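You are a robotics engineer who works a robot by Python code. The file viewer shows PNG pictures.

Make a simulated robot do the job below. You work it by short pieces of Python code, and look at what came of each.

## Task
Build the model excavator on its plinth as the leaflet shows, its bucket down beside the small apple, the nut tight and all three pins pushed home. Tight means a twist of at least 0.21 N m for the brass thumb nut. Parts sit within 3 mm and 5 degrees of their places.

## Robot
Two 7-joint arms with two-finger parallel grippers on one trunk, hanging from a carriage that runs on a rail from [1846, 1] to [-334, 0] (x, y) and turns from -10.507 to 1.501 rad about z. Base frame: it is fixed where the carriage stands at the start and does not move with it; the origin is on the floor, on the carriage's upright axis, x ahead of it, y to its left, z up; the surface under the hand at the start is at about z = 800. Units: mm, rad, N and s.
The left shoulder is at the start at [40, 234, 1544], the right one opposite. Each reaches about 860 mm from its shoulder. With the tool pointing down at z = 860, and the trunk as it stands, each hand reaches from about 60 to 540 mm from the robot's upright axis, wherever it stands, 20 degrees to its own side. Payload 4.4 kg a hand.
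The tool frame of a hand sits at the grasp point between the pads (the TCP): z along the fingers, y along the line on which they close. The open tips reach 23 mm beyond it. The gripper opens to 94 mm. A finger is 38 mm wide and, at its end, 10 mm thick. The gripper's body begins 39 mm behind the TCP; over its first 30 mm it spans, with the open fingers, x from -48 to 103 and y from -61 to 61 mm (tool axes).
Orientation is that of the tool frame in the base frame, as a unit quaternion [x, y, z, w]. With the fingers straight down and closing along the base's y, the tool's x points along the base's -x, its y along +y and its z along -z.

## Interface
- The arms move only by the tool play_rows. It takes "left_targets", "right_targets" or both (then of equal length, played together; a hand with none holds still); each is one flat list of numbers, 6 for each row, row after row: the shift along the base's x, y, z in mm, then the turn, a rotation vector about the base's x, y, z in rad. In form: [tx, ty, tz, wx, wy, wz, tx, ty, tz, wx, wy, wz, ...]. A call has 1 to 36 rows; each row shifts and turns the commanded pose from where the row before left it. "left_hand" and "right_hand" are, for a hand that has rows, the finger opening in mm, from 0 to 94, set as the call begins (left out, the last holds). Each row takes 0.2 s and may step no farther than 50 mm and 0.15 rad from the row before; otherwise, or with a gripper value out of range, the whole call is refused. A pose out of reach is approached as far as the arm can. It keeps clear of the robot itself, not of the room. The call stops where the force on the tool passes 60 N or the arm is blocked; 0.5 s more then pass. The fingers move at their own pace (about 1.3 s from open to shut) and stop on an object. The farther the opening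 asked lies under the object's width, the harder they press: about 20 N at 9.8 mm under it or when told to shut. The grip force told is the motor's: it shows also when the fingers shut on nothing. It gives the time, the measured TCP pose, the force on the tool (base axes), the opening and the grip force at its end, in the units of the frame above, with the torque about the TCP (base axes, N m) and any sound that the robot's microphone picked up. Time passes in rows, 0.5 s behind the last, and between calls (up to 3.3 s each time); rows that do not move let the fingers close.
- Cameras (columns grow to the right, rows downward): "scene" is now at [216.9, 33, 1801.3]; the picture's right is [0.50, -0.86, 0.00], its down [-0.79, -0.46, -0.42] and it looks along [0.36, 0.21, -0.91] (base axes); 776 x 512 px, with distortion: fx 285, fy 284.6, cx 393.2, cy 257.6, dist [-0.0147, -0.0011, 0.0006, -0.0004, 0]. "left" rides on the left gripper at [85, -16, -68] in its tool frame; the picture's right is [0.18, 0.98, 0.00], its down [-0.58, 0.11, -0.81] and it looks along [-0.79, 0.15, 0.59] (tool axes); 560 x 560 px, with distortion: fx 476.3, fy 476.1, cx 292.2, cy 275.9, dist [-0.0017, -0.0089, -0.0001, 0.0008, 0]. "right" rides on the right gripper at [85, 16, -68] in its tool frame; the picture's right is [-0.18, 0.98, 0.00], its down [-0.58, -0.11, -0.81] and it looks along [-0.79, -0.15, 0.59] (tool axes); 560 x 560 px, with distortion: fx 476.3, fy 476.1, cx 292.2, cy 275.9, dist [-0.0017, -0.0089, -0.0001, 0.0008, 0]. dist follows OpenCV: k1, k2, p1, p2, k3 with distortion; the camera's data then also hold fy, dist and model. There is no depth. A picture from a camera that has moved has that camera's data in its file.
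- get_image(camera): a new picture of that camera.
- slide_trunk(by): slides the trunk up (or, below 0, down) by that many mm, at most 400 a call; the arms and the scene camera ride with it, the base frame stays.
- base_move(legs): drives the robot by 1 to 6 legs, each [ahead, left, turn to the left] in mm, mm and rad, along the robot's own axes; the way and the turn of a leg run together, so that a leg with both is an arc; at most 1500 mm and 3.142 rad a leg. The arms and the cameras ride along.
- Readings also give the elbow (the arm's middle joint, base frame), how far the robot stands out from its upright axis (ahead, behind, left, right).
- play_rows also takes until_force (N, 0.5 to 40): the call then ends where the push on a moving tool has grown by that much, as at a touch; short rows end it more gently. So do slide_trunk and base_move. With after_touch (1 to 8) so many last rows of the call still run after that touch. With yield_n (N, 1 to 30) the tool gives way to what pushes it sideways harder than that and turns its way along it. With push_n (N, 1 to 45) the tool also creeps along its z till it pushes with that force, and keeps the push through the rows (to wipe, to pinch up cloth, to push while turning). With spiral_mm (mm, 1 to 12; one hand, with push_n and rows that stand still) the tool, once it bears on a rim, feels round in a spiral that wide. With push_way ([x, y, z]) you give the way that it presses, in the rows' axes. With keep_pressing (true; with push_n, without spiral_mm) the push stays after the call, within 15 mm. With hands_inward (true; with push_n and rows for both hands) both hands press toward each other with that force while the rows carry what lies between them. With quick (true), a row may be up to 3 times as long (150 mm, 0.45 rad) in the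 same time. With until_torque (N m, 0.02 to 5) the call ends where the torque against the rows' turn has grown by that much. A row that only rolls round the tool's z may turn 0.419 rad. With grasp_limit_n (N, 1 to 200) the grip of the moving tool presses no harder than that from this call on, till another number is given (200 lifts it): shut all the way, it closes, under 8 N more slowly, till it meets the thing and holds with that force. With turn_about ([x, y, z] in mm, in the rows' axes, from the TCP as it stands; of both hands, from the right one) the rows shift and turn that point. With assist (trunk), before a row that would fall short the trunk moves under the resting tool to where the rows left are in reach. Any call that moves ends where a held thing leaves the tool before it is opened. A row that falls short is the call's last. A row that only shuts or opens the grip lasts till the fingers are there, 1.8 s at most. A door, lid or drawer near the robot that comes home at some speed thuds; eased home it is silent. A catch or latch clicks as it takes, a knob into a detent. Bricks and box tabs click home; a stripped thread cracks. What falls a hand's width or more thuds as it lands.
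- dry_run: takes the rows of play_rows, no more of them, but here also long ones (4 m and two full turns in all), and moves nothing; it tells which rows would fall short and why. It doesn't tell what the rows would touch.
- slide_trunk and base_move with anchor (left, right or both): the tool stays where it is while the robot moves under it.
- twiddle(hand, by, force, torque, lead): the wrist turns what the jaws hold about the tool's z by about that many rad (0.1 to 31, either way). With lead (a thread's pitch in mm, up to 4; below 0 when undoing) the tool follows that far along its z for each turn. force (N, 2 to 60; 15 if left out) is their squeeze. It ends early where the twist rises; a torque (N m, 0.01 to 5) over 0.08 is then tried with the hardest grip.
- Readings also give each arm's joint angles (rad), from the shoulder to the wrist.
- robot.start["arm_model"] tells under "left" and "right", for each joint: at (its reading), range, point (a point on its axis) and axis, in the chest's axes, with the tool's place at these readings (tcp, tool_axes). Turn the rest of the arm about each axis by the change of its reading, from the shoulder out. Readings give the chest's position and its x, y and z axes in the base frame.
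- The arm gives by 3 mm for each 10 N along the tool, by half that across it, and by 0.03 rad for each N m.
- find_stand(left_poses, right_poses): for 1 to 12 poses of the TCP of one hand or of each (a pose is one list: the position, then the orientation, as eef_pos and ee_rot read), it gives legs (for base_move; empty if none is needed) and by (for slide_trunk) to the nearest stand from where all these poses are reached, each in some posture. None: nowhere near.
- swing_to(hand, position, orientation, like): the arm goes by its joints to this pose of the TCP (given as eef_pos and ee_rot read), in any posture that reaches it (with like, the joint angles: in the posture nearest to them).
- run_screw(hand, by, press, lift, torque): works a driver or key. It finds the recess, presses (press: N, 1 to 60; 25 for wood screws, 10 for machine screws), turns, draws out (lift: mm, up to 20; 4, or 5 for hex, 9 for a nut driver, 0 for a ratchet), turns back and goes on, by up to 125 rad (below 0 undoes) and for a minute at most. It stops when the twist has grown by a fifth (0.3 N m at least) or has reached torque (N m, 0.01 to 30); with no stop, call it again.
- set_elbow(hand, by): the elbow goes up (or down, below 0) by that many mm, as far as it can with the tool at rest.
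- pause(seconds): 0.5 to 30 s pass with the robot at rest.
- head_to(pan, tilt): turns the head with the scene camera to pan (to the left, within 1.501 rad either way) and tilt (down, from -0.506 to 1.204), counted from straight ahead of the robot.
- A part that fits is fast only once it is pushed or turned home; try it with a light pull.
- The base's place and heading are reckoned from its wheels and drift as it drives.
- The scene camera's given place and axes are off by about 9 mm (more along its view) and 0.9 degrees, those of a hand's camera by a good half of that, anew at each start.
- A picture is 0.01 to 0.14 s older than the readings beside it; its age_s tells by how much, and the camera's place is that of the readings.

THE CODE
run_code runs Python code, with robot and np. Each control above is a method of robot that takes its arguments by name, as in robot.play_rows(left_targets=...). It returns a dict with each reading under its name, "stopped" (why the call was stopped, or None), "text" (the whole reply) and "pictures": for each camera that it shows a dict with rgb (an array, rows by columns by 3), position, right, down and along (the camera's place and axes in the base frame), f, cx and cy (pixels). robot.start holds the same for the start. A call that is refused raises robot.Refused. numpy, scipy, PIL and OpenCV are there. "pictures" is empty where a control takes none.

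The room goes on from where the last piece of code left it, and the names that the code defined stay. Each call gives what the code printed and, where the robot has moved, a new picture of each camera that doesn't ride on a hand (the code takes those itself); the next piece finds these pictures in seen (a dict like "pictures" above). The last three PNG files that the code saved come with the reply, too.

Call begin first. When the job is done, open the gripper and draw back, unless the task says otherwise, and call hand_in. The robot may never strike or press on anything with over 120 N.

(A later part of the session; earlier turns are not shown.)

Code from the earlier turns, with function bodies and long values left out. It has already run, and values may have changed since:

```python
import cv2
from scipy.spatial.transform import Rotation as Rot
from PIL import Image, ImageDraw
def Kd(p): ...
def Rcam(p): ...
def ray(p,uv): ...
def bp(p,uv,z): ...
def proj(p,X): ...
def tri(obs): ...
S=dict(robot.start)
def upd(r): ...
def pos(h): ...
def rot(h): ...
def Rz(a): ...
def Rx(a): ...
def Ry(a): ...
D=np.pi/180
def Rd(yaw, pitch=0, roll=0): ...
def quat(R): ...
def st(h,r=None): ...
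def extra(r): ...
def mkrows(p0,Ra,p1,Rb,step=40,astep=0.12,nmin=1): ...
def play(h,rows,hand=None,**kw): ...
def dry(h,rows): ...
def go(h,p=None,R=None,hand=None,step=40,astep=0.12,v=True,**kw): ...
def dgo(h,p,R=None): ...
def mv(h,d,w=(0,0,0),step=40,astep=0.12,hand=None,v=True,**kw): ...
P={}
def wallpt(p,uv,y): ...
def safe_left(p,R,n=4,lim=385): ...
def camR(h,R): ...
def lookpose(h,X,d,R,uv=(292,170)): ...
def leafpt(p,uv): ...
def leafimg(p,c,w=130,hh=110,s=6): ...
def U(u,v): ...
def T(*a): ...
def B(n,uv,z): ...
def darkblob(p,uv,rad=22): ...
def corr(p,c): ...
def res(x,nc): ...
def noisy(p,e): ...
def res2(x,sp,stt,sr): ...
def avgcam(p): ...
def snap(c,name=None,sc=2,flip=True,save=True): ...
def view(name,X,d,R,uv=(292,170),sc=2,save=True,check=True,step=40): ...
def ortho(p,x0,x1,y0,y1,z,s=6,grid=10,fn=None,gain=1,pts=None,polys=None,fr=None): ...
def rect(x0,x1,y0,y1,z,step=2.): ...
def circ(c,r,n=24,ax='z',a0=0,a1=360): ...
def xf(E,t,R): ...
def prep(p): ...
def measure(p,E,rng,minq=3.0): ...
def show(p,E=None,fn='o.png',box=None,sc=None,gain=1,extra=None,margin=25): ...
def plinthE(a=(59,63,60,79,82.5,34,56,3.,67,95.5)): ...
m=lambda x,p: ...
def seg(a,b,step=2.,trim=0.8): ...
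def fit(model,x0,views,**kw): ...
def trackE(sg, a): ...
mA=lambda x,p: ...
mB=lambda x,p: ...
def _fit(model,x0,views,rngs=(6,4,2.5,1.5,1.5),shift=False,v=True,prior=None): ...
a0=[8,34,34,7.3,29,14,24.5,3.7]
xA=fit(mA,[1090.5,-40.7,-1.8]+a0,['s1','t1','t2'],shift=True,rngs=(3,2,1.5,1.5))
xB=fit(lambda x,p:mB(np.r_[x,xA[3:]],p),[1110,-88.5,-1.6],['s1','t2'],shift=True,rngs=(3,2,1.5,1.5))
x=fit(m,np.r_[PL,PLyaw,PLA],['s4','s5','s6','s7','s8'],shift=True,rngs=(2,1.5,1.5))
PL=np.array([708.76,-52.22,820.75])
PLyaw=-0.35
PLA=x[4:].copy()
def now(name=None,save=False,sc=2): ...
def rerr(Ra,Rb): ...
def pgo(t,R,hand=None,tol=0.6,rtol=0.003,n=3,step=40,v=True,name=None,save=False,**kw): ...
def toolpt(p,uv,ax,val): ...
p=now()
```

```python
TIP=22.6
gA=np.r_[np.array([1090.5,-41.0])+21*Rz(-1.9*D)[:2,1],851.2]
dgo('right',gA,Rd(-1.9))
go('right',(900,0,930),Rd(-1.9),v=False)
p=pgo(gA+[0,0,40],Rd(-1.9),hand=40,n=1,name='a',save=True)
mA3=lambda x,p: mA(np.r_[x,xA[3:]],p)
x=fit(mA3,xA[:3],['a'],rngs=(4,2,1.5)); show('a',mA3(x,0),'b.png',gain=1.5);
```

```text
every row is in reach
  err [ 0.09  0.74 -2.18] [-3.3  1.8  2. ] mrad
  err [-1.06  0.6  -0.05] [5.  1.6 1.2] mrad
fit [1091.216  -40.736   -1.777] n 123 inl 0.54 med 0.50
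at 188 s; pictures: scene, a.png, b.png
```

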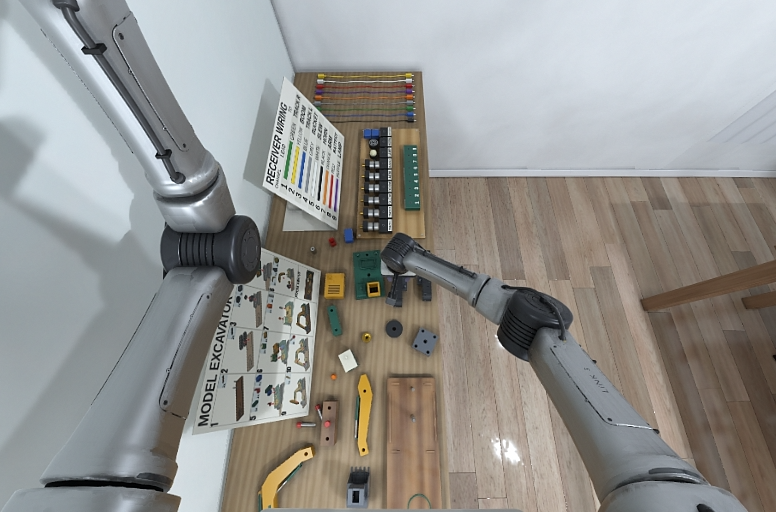

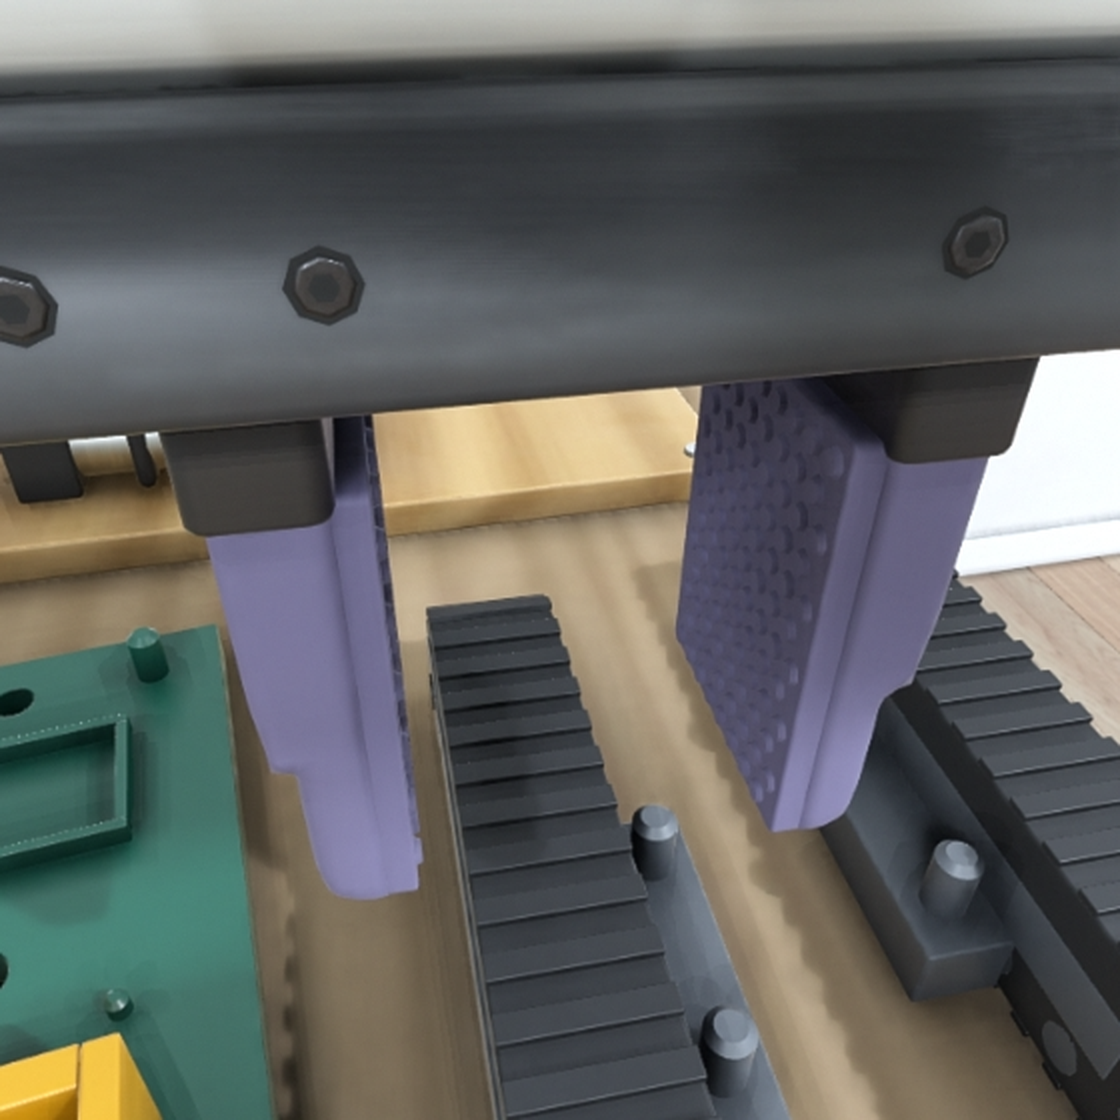

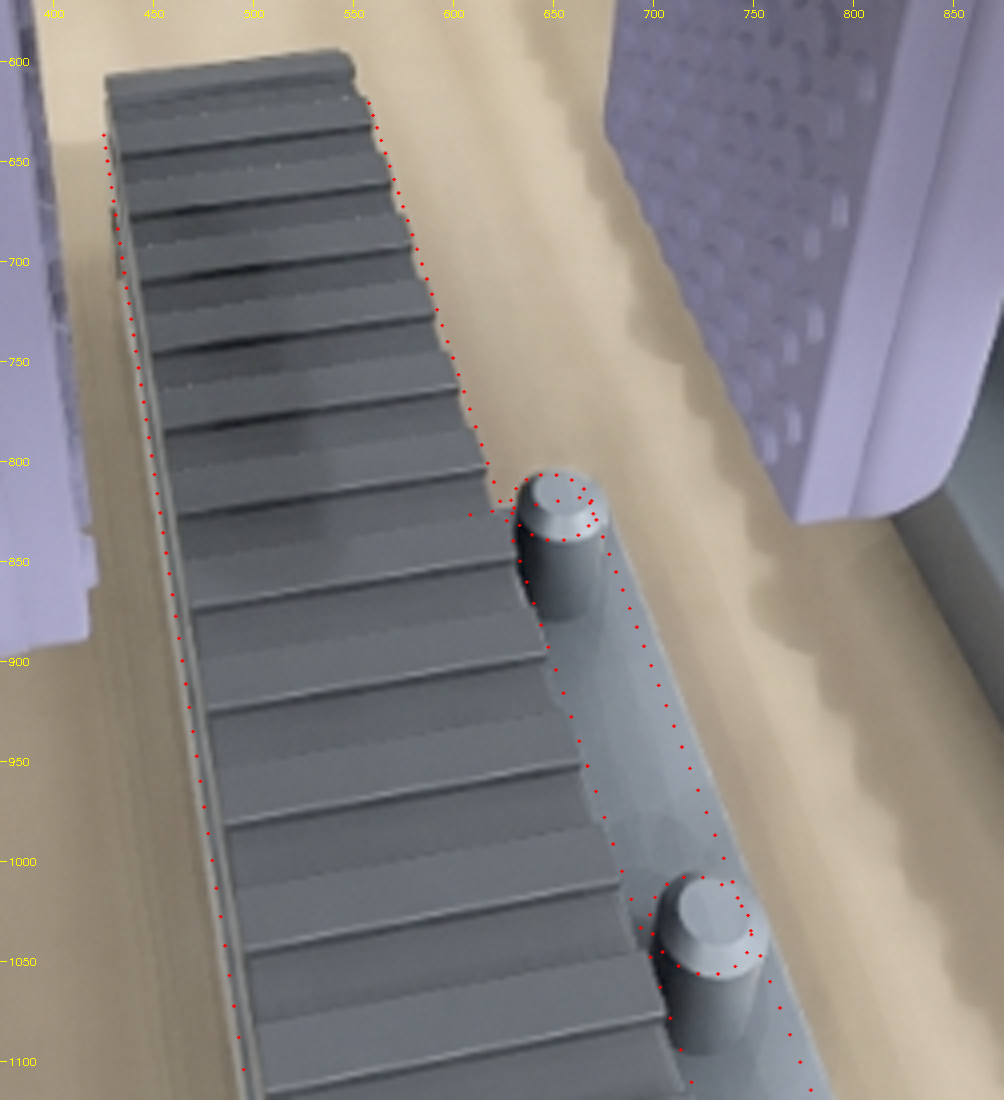

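```python
T('a',(653,816),'t1',(576,686),'t2',(594,675),'s1',(533,737));T('a',(730,1026),'t1',(461,686),'t2',(467,665),'s1',(525,871))
def grip(w,n=3,**kw):
    r=play('right',[[0]*6]*n,hand=w,**kw); st('right',r); return r
def down(z,F=4,step=4,**kw):
    p=now(); r=mv('right',(0,0,z-p['tp'][2]),step=step,until_force=F,v=False,**kw); return r
r=down(858)
p=pgo(gA+[0,0,0.3],Rd(-1.9),n=1,until_force=4,step=3)
grip(0)
p=now('gA'); print(p['tp'])
```

```text
[1109.571  -41.526  828.163] [0.6, 0.6, 1.3, 0.7]
[1071.495  -40.302  827.902] [1.8, 0.8, 1.3, 0.4]
  err [ 0.62  0.   -0.33] [-3.8  1.9  0.2] mrad
  err [-0.74  0.89  0.33] [ 2.1 -3.2  2.1] mrad
right t 194.4 pos [1092.   -20.8  850.4] yaw -2.1 z [-0.004 -0.002 -1.   ] F [0.8, -0.9, 0.3] T [0.05, 0.04, 0.02] w 25.4 gf 19.8 stop None
    j [0.74, 0.042, -1.379, 0.827, 0.833, -1.133, 0.897] elb [889.9, -222.5, 1168.3] out [637.0, 94.0, 306.0, 298.0] base [593.0, 0.5, -0.013] chest z 1444.4
   >> right joints allow a turn about the tool's z of: [2.443, -4.014]
[1091.939  -20.719  851.221]
at 195 s; pictures: scene
```

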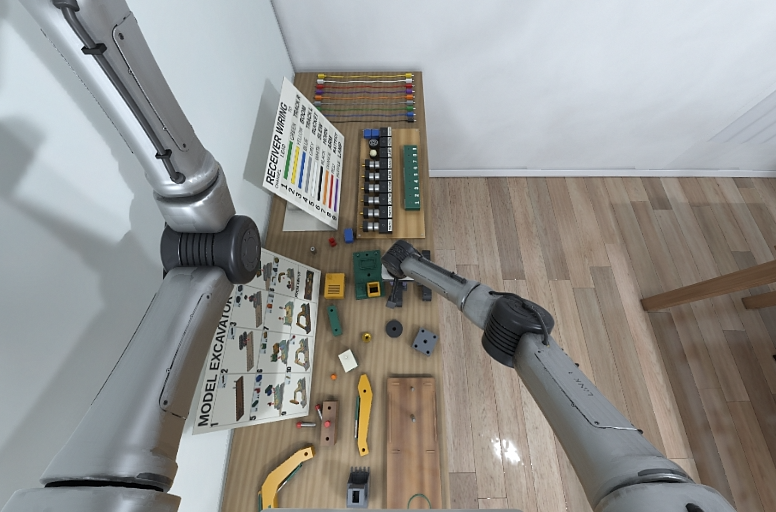

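```python
def side(names,fn='a.png',sc=1.4):
    im=np.hstack([P[n]['rgb'][::-1,::-1] for n in names]); Image.fromarray(cv2.resize(im,None,fx=sc,fy=sc,interpolation=cv2.INTER_CUBIC)).save(fn)
mv('right',(0,0,25),step=5)
p=now('a'); print(S['right_force'],S['right_torque'])
side(['gA','a'])
```

```text
right t 196.4 pos [1091.7  -20.1  875.5] yaw -2.1 z [-0.004 -0.002 -1.   ] F [0.5, 0.1, -1.1] T [0.0, 0.02, 0.0] w 25.4 gf 20.2 stop None
    j [0.754, 0.091, -1.37, 0.955, 0.826, -1.206, 0.948] elb [893.1, -242.2, 1173.1] out [637.0, 94.0, 306.0, 316.0] base [593.0, 0.5, -0.013] chest z 1444.4
   >> right joints allow a turn about the tool's z of: [2.443, -4.014]
[-0.5, -0.4, -1.1] [0.02, 0.01, -0.01]
at 197 s; pictures: scene, a.png
```

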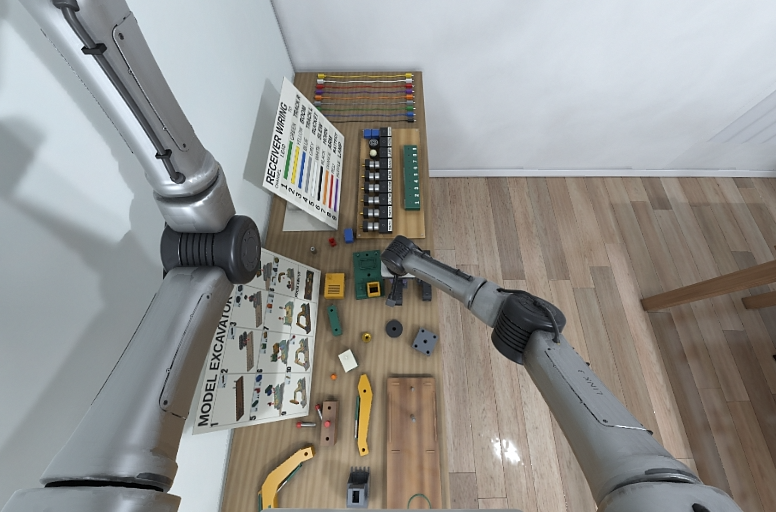

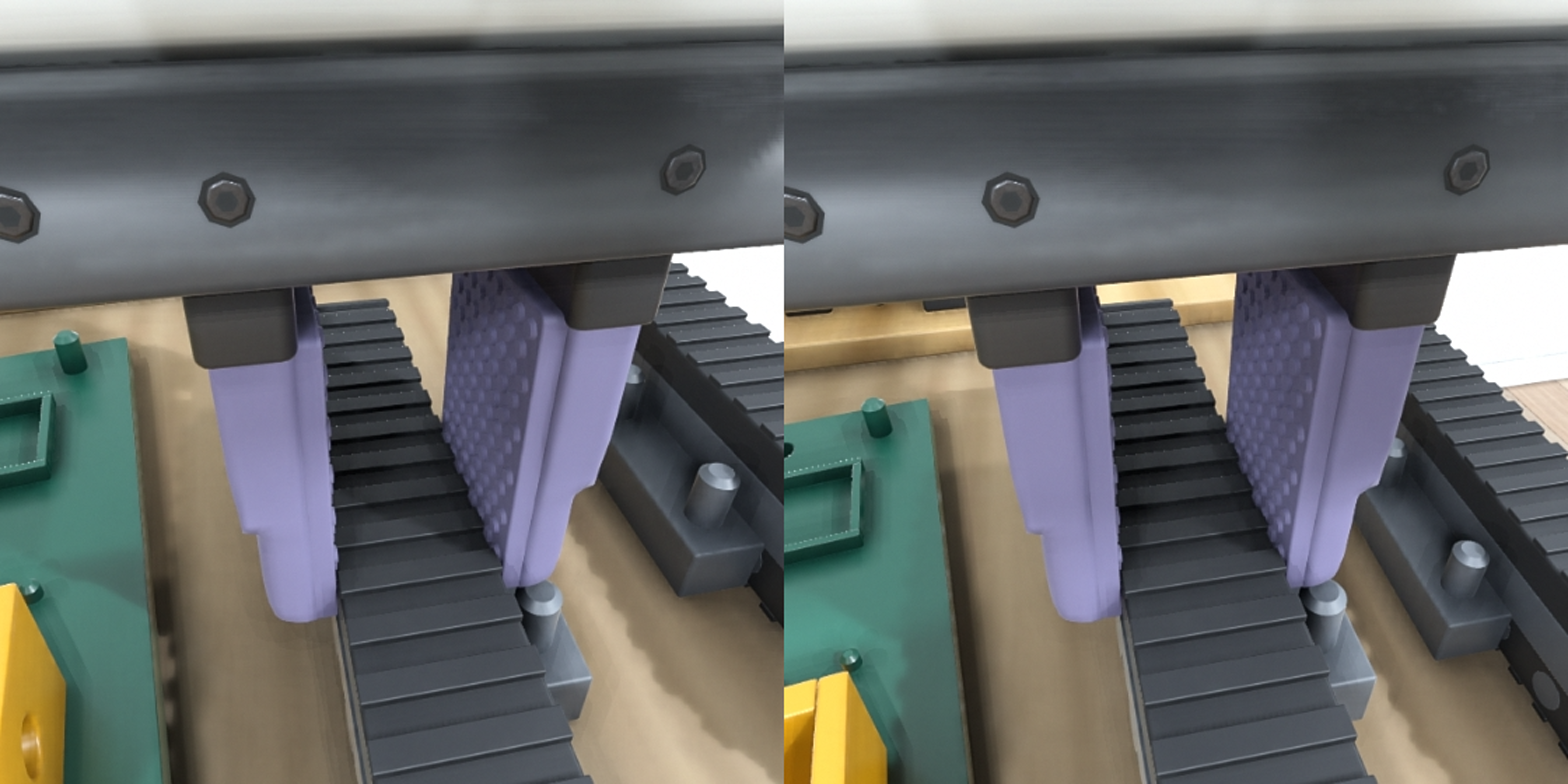

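```python
print(toolpt('a',(773,849),2,23.2))
def plw(x,y,z): return PL+Rz(PLyaw*D)@np.array([x,y,z],float)
tgt=plw(0.5,45,50.6); R=Rd(PLyaw)
mv('right',(0,0,95),step=25,v=False)
dgo('right',tgt+[0,0,100],R)
go('right',tgt+[0,0,100],R,step=25)
dgo('right',tgt,R)
down(tgt[2]+15,step=8)
p=pgo(tgt+[0,0,12],R,n=2,name='a',save=True,until_force=4,step=3)
mP=lambda x,p: xf(plinthE(PLA),np.r_[x[:2],PL[2]],Rz(x[2]*D))
show('a',mP([PL[0],PL[1],PLyaw],0),'b.png',box=(0,330,1120,1120));
```

```text
[ 19.972 -20.719  23.2  ]
every row is in reach
right t 202.1 pos [711.   -7.7 970.5] yaw -0.1 z [ 0.  0. -1.] F [0.2, -0.9, -1.5] T [-0.01, 0.01, -0.01] w 25.4 gf 19.6 stop None
    j [0.396, 0.333, -1.73, 2.14, 0.344, -1.738, 1.782] elb [764.2, -329.9, 1104.8] out [638.0, 94.0, 306.0, 394.0] base [593.0, 0.5, -0.013] chest z 1445.8
   >> right joints allow a turn about the tool's z of: [2.443, -5.76]
every row is in reach
  err [-0.52 -0.42  0.9 ] [-1.4  1.8 -5.5] mrad
  err [ 1.33 -0.67 -0.84] [-1.5  2.6  4. ] mrad
  err [-0.94 -0.58 -0.69] [-0.6 -6.9  5.3] mrad
at 210 s; pictures: scene, a.png, b.png
```

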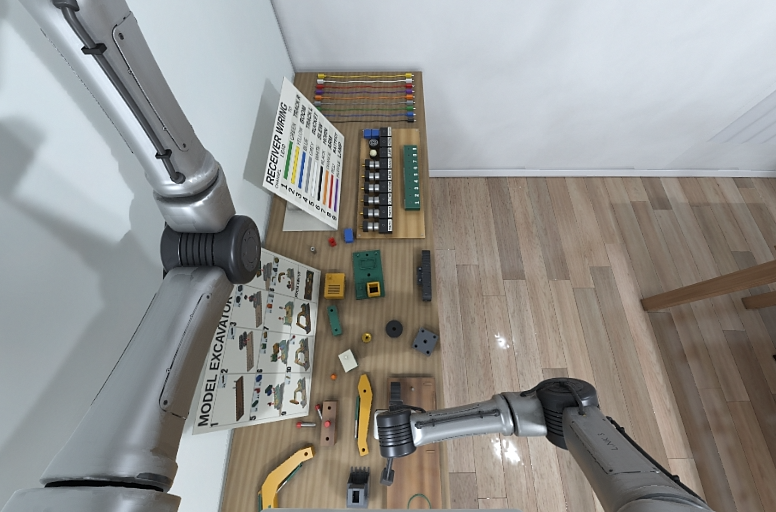

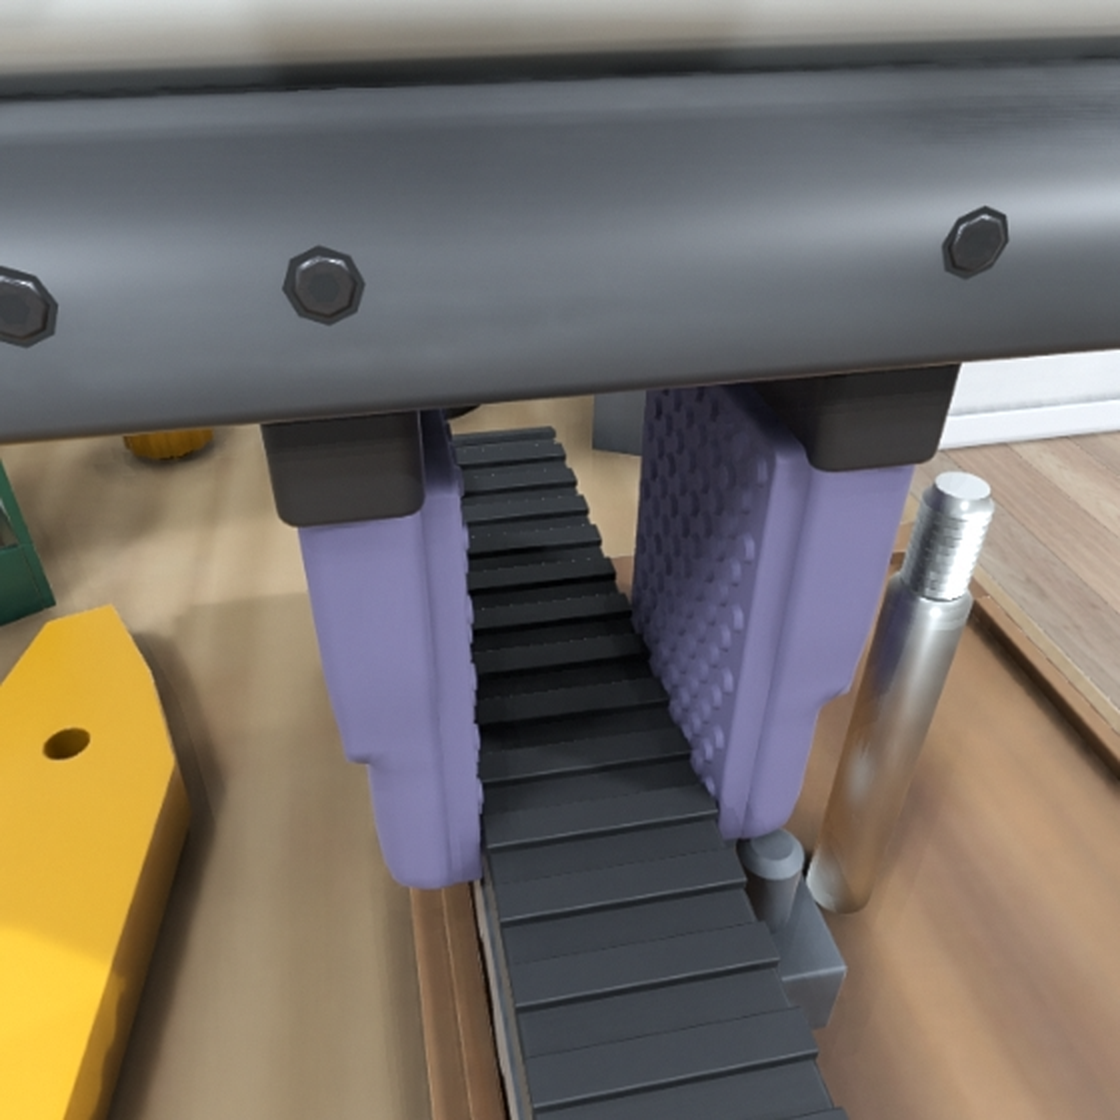

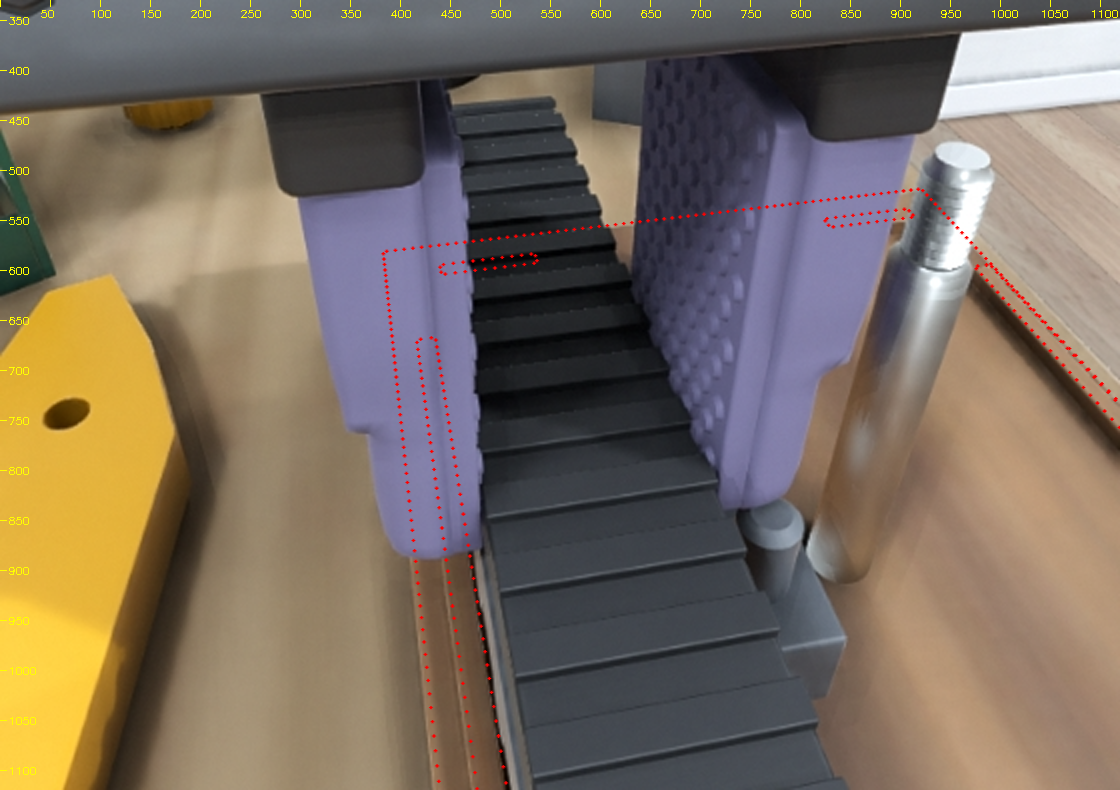

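```python
mv('right',(-0.3,-0.7,-4),v=False); p=now(); print(p['tp']-tgt,rerr(p['tR'],R)*1e3)
r=mv('right',(0,0,-13),step=1,until_force=4,v=False)
p=now('a'); print(p['tp']-tgt,rerr(p['tR'],R)*1e3,S['right_force'],S['right_torque'])
side(['gA','a'])
```

```text
[-0.131 -1.098  7.638] [ 0.723 -6.017  4.995]
right t 213.7 pos [709.2  -6.9 871.6] yaw -0.6 z [-0.006  0.    -1.   ] F [0.7, -0.3, 1.1] T [0.0, -0.07, 0.0] w 25.4 gf 19.9 stop stopped in row 11 (right hand): the force on the tool changed by as much as was asked; the commanded pose now lies on the row's line, as far along as the tool got
    j [0.351, 0.323, -1.77, 1.838, 0.288, -1.457, 1.733] elb [749.7, -324.7, 1099.1] out [637.0, 94.0, 306.0, 388.0] base [593.0, 0.5, -0.013] chest z 1445.7
   >> right joints allow a turn about the tool's z of: [2.443, -5.411]
   >> stopped in row 11 (right hand): the force on the tool changed by as much as was asked; the commanded pose now lies on the row's line, as far along as the tool got
[0.383 0.501 0.194] [-1.392 -5.478  5.569] [-0.9, 0.6, -0.3] [-0.01, -0.05, 0.01]
at 214 s; pictures: scene, a.png
```

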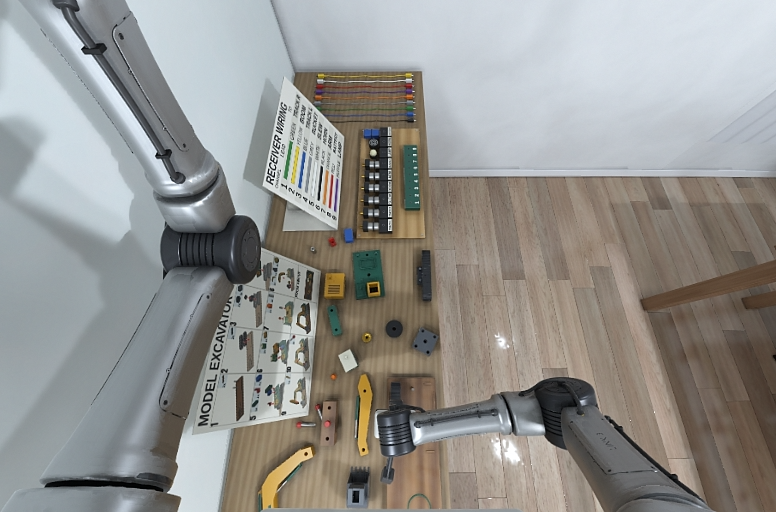

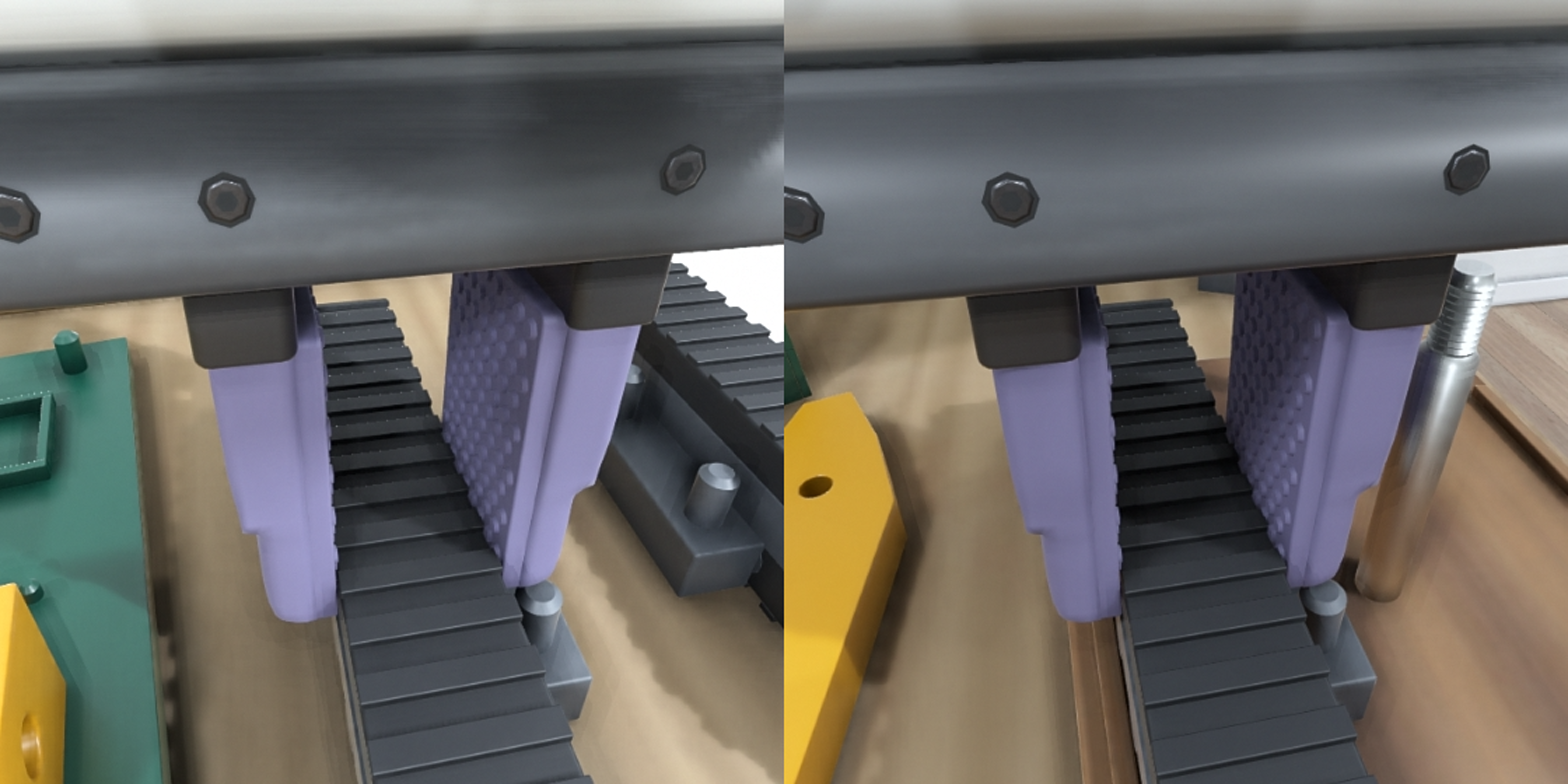

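```python
grip(36)
mv('right',(0,0,20),step=5,v=False); mv('right',(0,0,80),v=False)
gB=np.r_[np.array([1110.2,-88.7])-21*Rz(-1.55*D)[:2,1],851.6]
go('right',gB+[0,0,110],Rd(-1.55),v=False)
p=pgo(gB+[0,0,40],Rd(-1.55),hand=40,n=0,name='a',save=True)
mB3=lambda x,p: mB(np.r_[x,xA[3:]],p)
x=fit(mB3,xB[:3],['a'],rngs=(4,2,1.5)); show('a',mB3(x,0),'b.png',gain=1.5);
```

```text
right t 215.1 pos [710.4  -7.5 871.5] yaw -0.6 z [-0.006  0.    -1.   ] F [-0.2, -0.3, -0.6] T [-0.02, 0.0, 0.0] w 36.5 gf 0.1 stop None
    j [0.353, 0.323, -1.768, 1.836, 0.291, -1.456, 1.733] elb [751.3, -322.4, 1099.8] out [637.0, 94.0, 306.0, 388.0] base [593.0, 0.5, -0.013] chest z 1445.7
   >> right joints allow a turn about the tool's z of: [2.443, -5.411]
  err [ 0.99  1.   -0.39] [8.6 2.8 7.6] mrad
fit [1110.041  -89.953   -1.464] n 132 inl 0.53 med 0.52
at 222 s; pictures: scene, a.png, b.png
```

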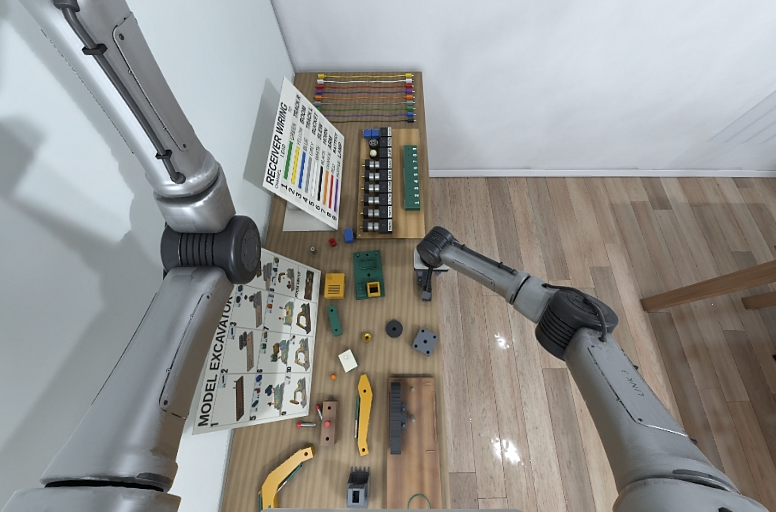

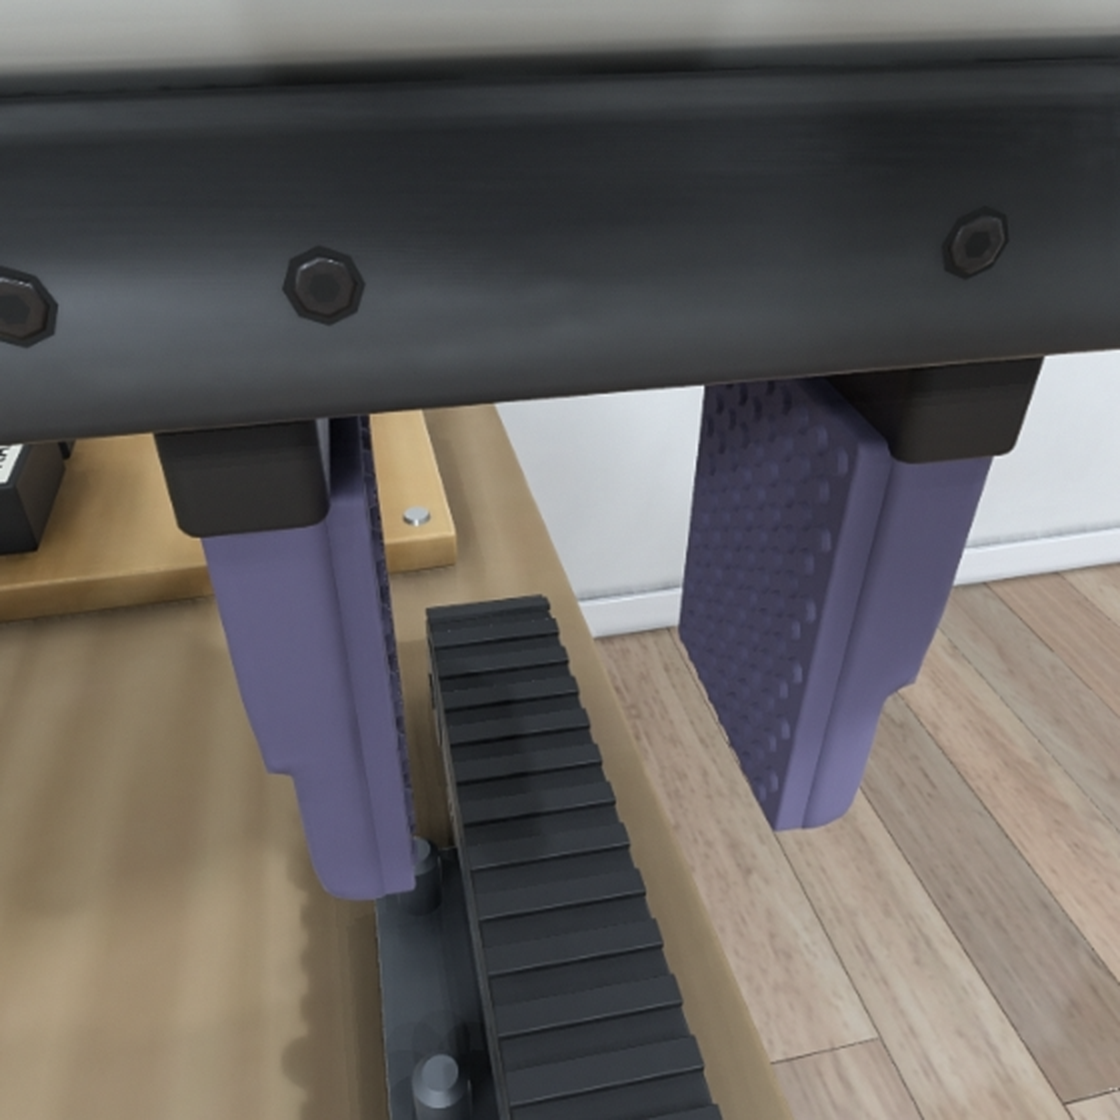

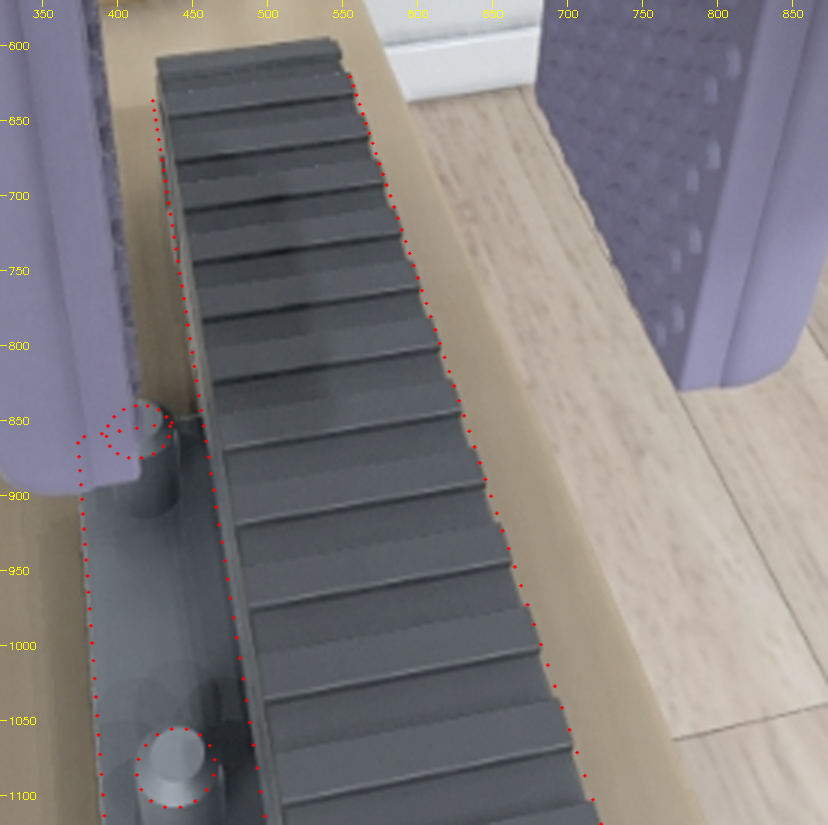

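```python
B('a',(441,1072),828.2)
gB[1]-=0.4
r=down(858)
p=pgo(gB,Rd(-1.5),n=1,until_force=4,step=3)
grip(0)
p=now('gB'); print(p['tp'])
mv('right',(0,0,25),step=5)
p=now('a'); side(['gB','a'],sc=2)
```

```text
[1091.065  -89.897  828.2  ]
  err [ 1.9  -1.05 -0.4 ] [-1.   2.9 -0.3] mrad
  err [-0.11  0.05  0.32] [-1.3 -4.7  2.2] mrad
right t 229.0 pos [1109.7 -110.3  850.7] yaw -1.6 z [-0.006  0.    -1.   ] F [0.2, 0.6, 0.5] T [0.01, 0.0, 0.0] w 25.5 gf 20.1 stop None
    j [0.752, 0.216, -1.368, 0.911, 0.908, -1.108, 0.789] elb [888.9, -288.2, 1177.8] out [637.0, 94.0, 306.0, 363.0] base [593.0, 0.5, -0.013] chest z 1446.0
   >> right joints allow a turn about the tool's z of: [2.793, -3.84]
[1109.801 -110.197  851.335]
right t 230.8 pos [1110.2 -108.7  877.4] yaw -1.6 z [-0.006  0.    -1.   ] F [-0.9, 0.0, -1.4] T [0.03, 0.0, -0.01] w 25.5 gf 20.0 stop None
    j [0.784, 0.267, -1.389, 1.031, 0.922, -1.162, 0.85] elb [894.4, -306.8, 1186.7] out [637.0, 94.0, 306.0, 381.0] base [593.0, 0.5, -0.013] chest z 1445.3
   >> right joints allow a turn about the tool's z of: [2.793, -4.014]
at 231 s; pictures: scene
```

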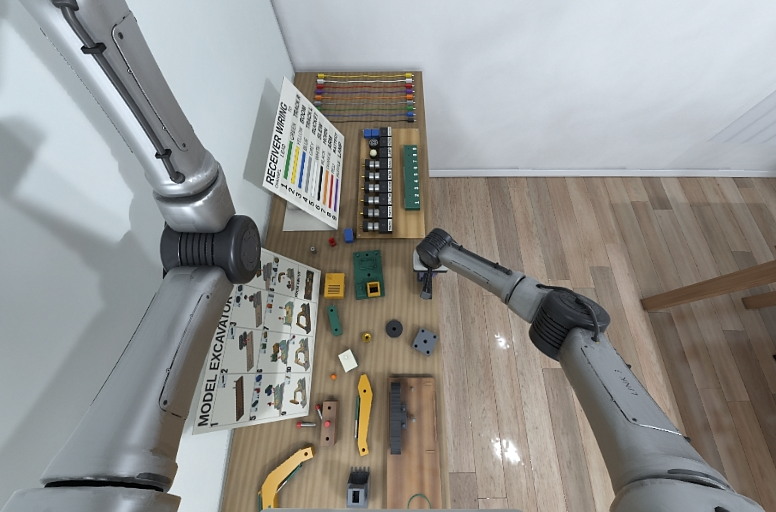

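```python
tgt=plw(0.3,-45,50.7); R=Rd(PLyaw)
mv('right',(0,0,95),step=25,v=False)
go('right',tgt+[0,0,100],R,step=25,v=False)
down(tgt[2]+15,step=8)
p=pgo(tgt+[0,0,10],R,n=2,name='a',until_force=4,step=3,rtol=0.005)
side(['gB','a'])
```

```text
err [ 0.13 -0.01 -0.33] [-0.7  1.1  4.7] mrad
at 242 s; pictures: scene, a.png
```

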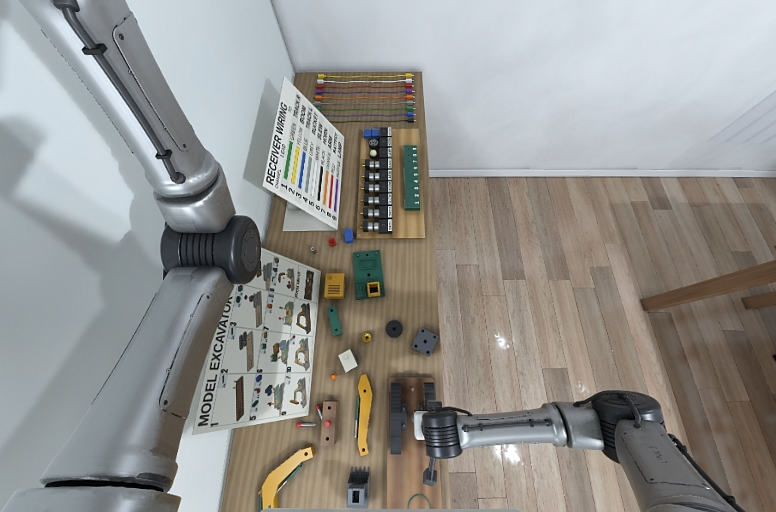

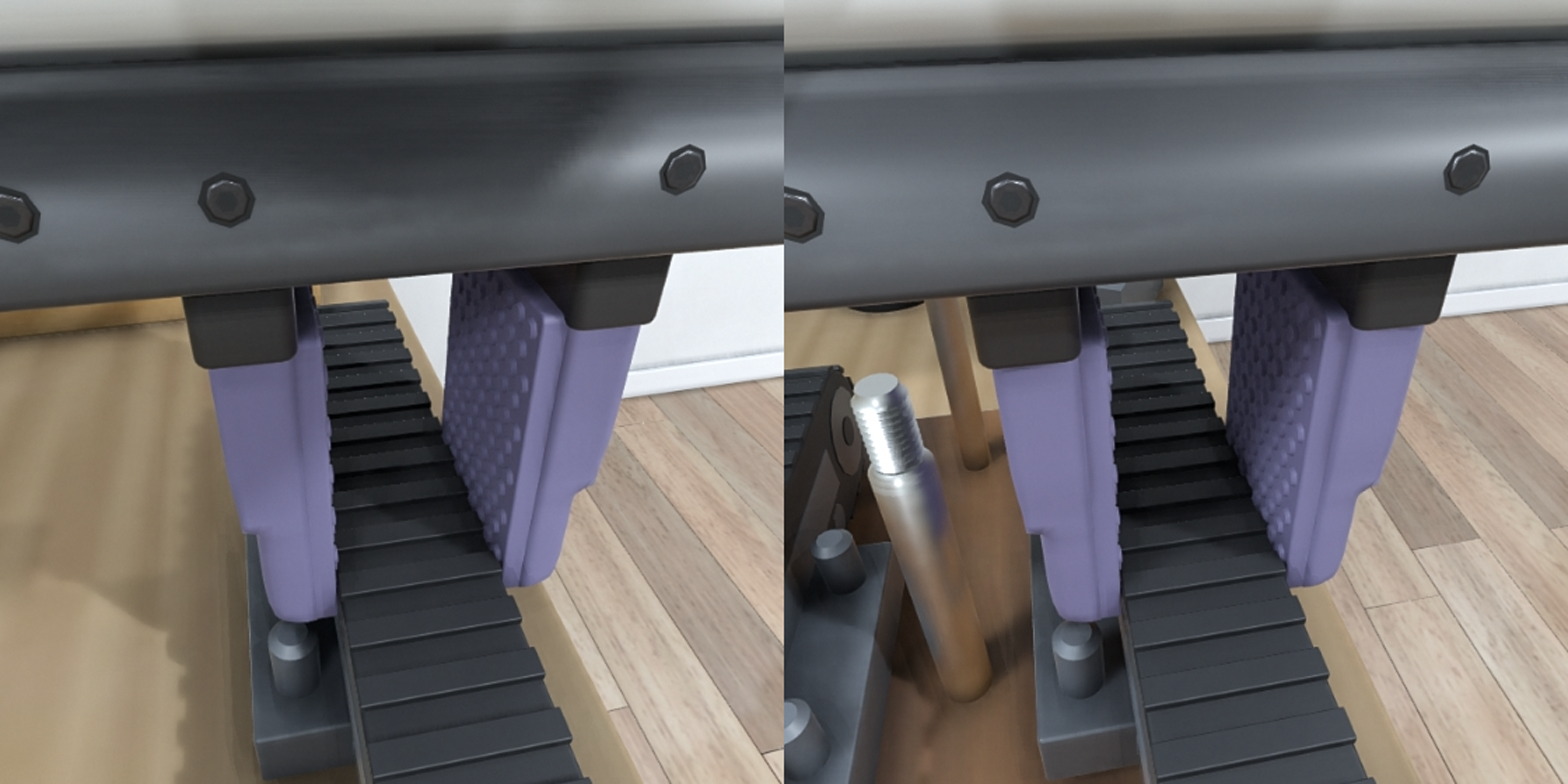

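```python
r=mv('right',(0,0,-15),step=1,until_force=4,v=False)
p=now('a'); print(p['tp']-tgt,rerr(p['tR'],R)*1e3,S['right_force'],S['right_torque'])
if abs(p['tp'][2]-tgt[2])<1.3:
    grip(36)
    mv('right',(0,0,20),step=5,v=False); mv('right',(0,0,80),v=False)
    grip(94,1)
    view('u1',PL+[0,0,25],240,Rd(10,-38),save=False)
    view('u2',PL+[0,0,25],240,Rd(100,-38),save=False)
    view('u3',PL+[0,0,25],240,Rd(100,-10),save=False)
    pegs=[(sx*19,sy*24,3) for sx in(-1,1) for sy in(-1,1)]
    ims=[ortho(n,-45,45,-45,45,27.5,6,10,None,1.5,pts=[q for q in pegs],fr=(PL,Rz(PLyaw*D))) for n in('u1','u2','u3')]
    Image.fromarray(np.hstack(ims)).save('a.png')
    show('u3',None,'b.png',box=(0,330,1120,1120))
```

```text
right t 243.8 pos [708.2 -98.2 875.1] yaw -0.6 z [ 0.     0.002 -1.   ] F [0.6, 0.1, -2.4] T [-0.01, 0.0, -0.02] w 25.5 gf 20.2 stop stopped in row 7 (right hand): the force on the tool changed by as much as was asked; the commanded pose now lies on the row's line, as far along as the tool got
    j [0.314, 0.572, -1.728, 1.99, 0.23, -1.384, 1.663] elb [726.8, -410.5, 1127.7] out [637.0, 94.0, 306.0, 480.0] base [593.0, 0.5, -0.013] chest z 1444.8
   >> right joints allow a turn about the tool's z of: [2.793, -5.411]
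   >> stopped in row 7 (right hand): the force on the tool changed by as much as was asked; the commanded pose now lies on the row's line, as far along as the tool got
[ 0.169 -1.335  3.707] [-3.775  1.158  4.715] [0.3, -1.0, -1.6] [-0.01, 0.0, -0.01]
at 244 s; pictures: scene
```

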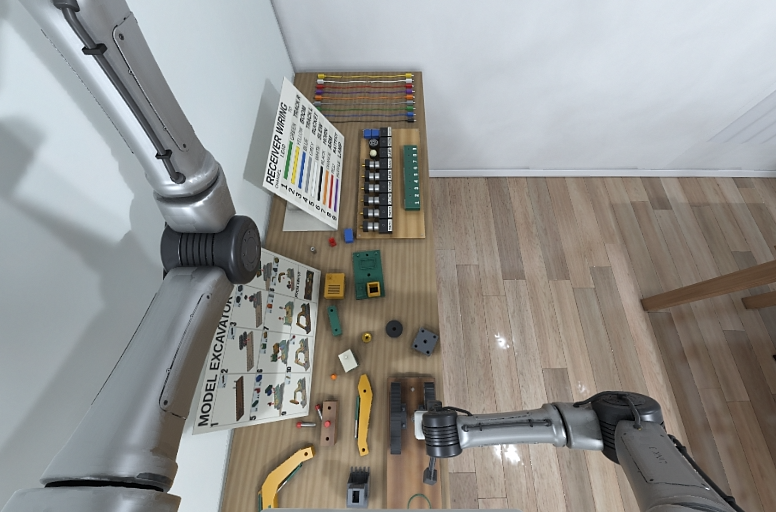

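```python
mv('right',(0,1.6,1.5),v=False); p=now(); print(p['tp']-tgt,rerr(p['tR'],R)*1e3)
r=mv('right',(0,0,-9),step=1,until_force=4,v=False)
p=now('a'); print(p['tp']-tgt,rerr(p['tR'],R)*1e3,S['right_force'],S['right_torque'])
def lookpegs():
    view('u1',PL+[0,0,25],240,Rd(10,-38),save=False)
    view('u2',PL+[0,0,25],240,Rd(100,-38),save=False)
    view('u3',PL+[0,0,25],240,Rd(100,-10),save=False)
    pegs=[(sx*19,sy*24,3) for sx in(-1,1) for sy in(-1,1)]
    ims=[ortho(n,-45,45,-45,45,27.5,6,10,None,1.5,pts=[q for q in pegs],fr=(PL,Rz(PLyaw*D))) for n in('u1','u2','u3')]
    Image.fromarray(np.hstack(ims)).save('a.png')
    show('u3',None,'b.png',box=(0,330,1120,1120))
if abs(p['tp'][2]-tgt[2])<1.3:
    grip(36)
    mv('right',(0,0,20),step=5,v=False); mv('right',(0,0,80),v=False)
    grip(94,1); lookpegs()
```

```text
[0.375 0.659 6.74 ] [-0.907  1.385  4.89 ]
right t 247.7 pos [709.2 -97.1 871.1] yaw -0.7 z [-0.002  0.002 -1.   ] F [0.8, 0.6, 1.0] T [-0.01, 0.15, -0.04] w 25.5 gf 20.4 stop stopped in row 9 (right hand): the force on the tool changed by as much as was asked; the commanded pose now lies on the row's line, as far along as the tool got
    j [0.311, 0.567, -1.723, 1.972, 0.234, -1.375, 1.658] elb [727.8, -410.9, 1127.6] out [638.0, 94.0, 306.0, 477.0] base [593.0, 0.5, -0.013] chest z 1444.8
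   >> right joints allow a turn about the tool's z of: [2.618, -5.411]
   >> stopped in row 9 (right hand): the force on the tool changed by as much as was asked; the commanded pose now lies on the row's line, as far along as the tool got
[0.495 0.201 0.358] [-2.666 -3.71   5.36 ] [0.0, -0.9, 0.6] [0.0, 0.12, -0.03]
right t 249.4 pos [708.9 -97.1 871.1] yaw -0.7 z [ 0.004  0.002 -1.   ] F [0.0, -0.4, 0.7] T [0.0, -0.01, -0.03] w 36.5 gf 0.1 stop None
    j [0.307, 0.565, -1.724, 1.974, 0.222, -1.377, 1.662] elb [727.3, -411.9, 1127.7] out [637.0, 94.0, 306.0, 477.0] base [593.0, 0.5, -0.013] chest z 1444.8
   >> right joints allow a turn about the tool's z of: [2.618, -5.411]
right t 252.6 pos [709.2 -95.4 970.5] yaw -0.7 z [ 0.004  0.002 -1.   ] F [0.0, 0.7, 0.3] T [-0.01, 0.01, 0.05] w 93.8 gf 0.1 stop None
    j [0.342, 0.604, -1.684, 2.286, 0.272, -1.649, 1.693] elb [736.9, -421.1, 1137.1] out [637.0, 94.0, 306.0, 489.0] base [593.0, 0.5, -0.013] chest z 1445.0
   >> right joints allow a turn about the tool's z of: [2.793, -5.585]
u1 [719.991 -37.568 979.288]
u2 [693.5   -41.401 977.632]
u3 [ 705.083 -105.036  968.574]
at 260 s; pictures: scene, a.png, b.png
```

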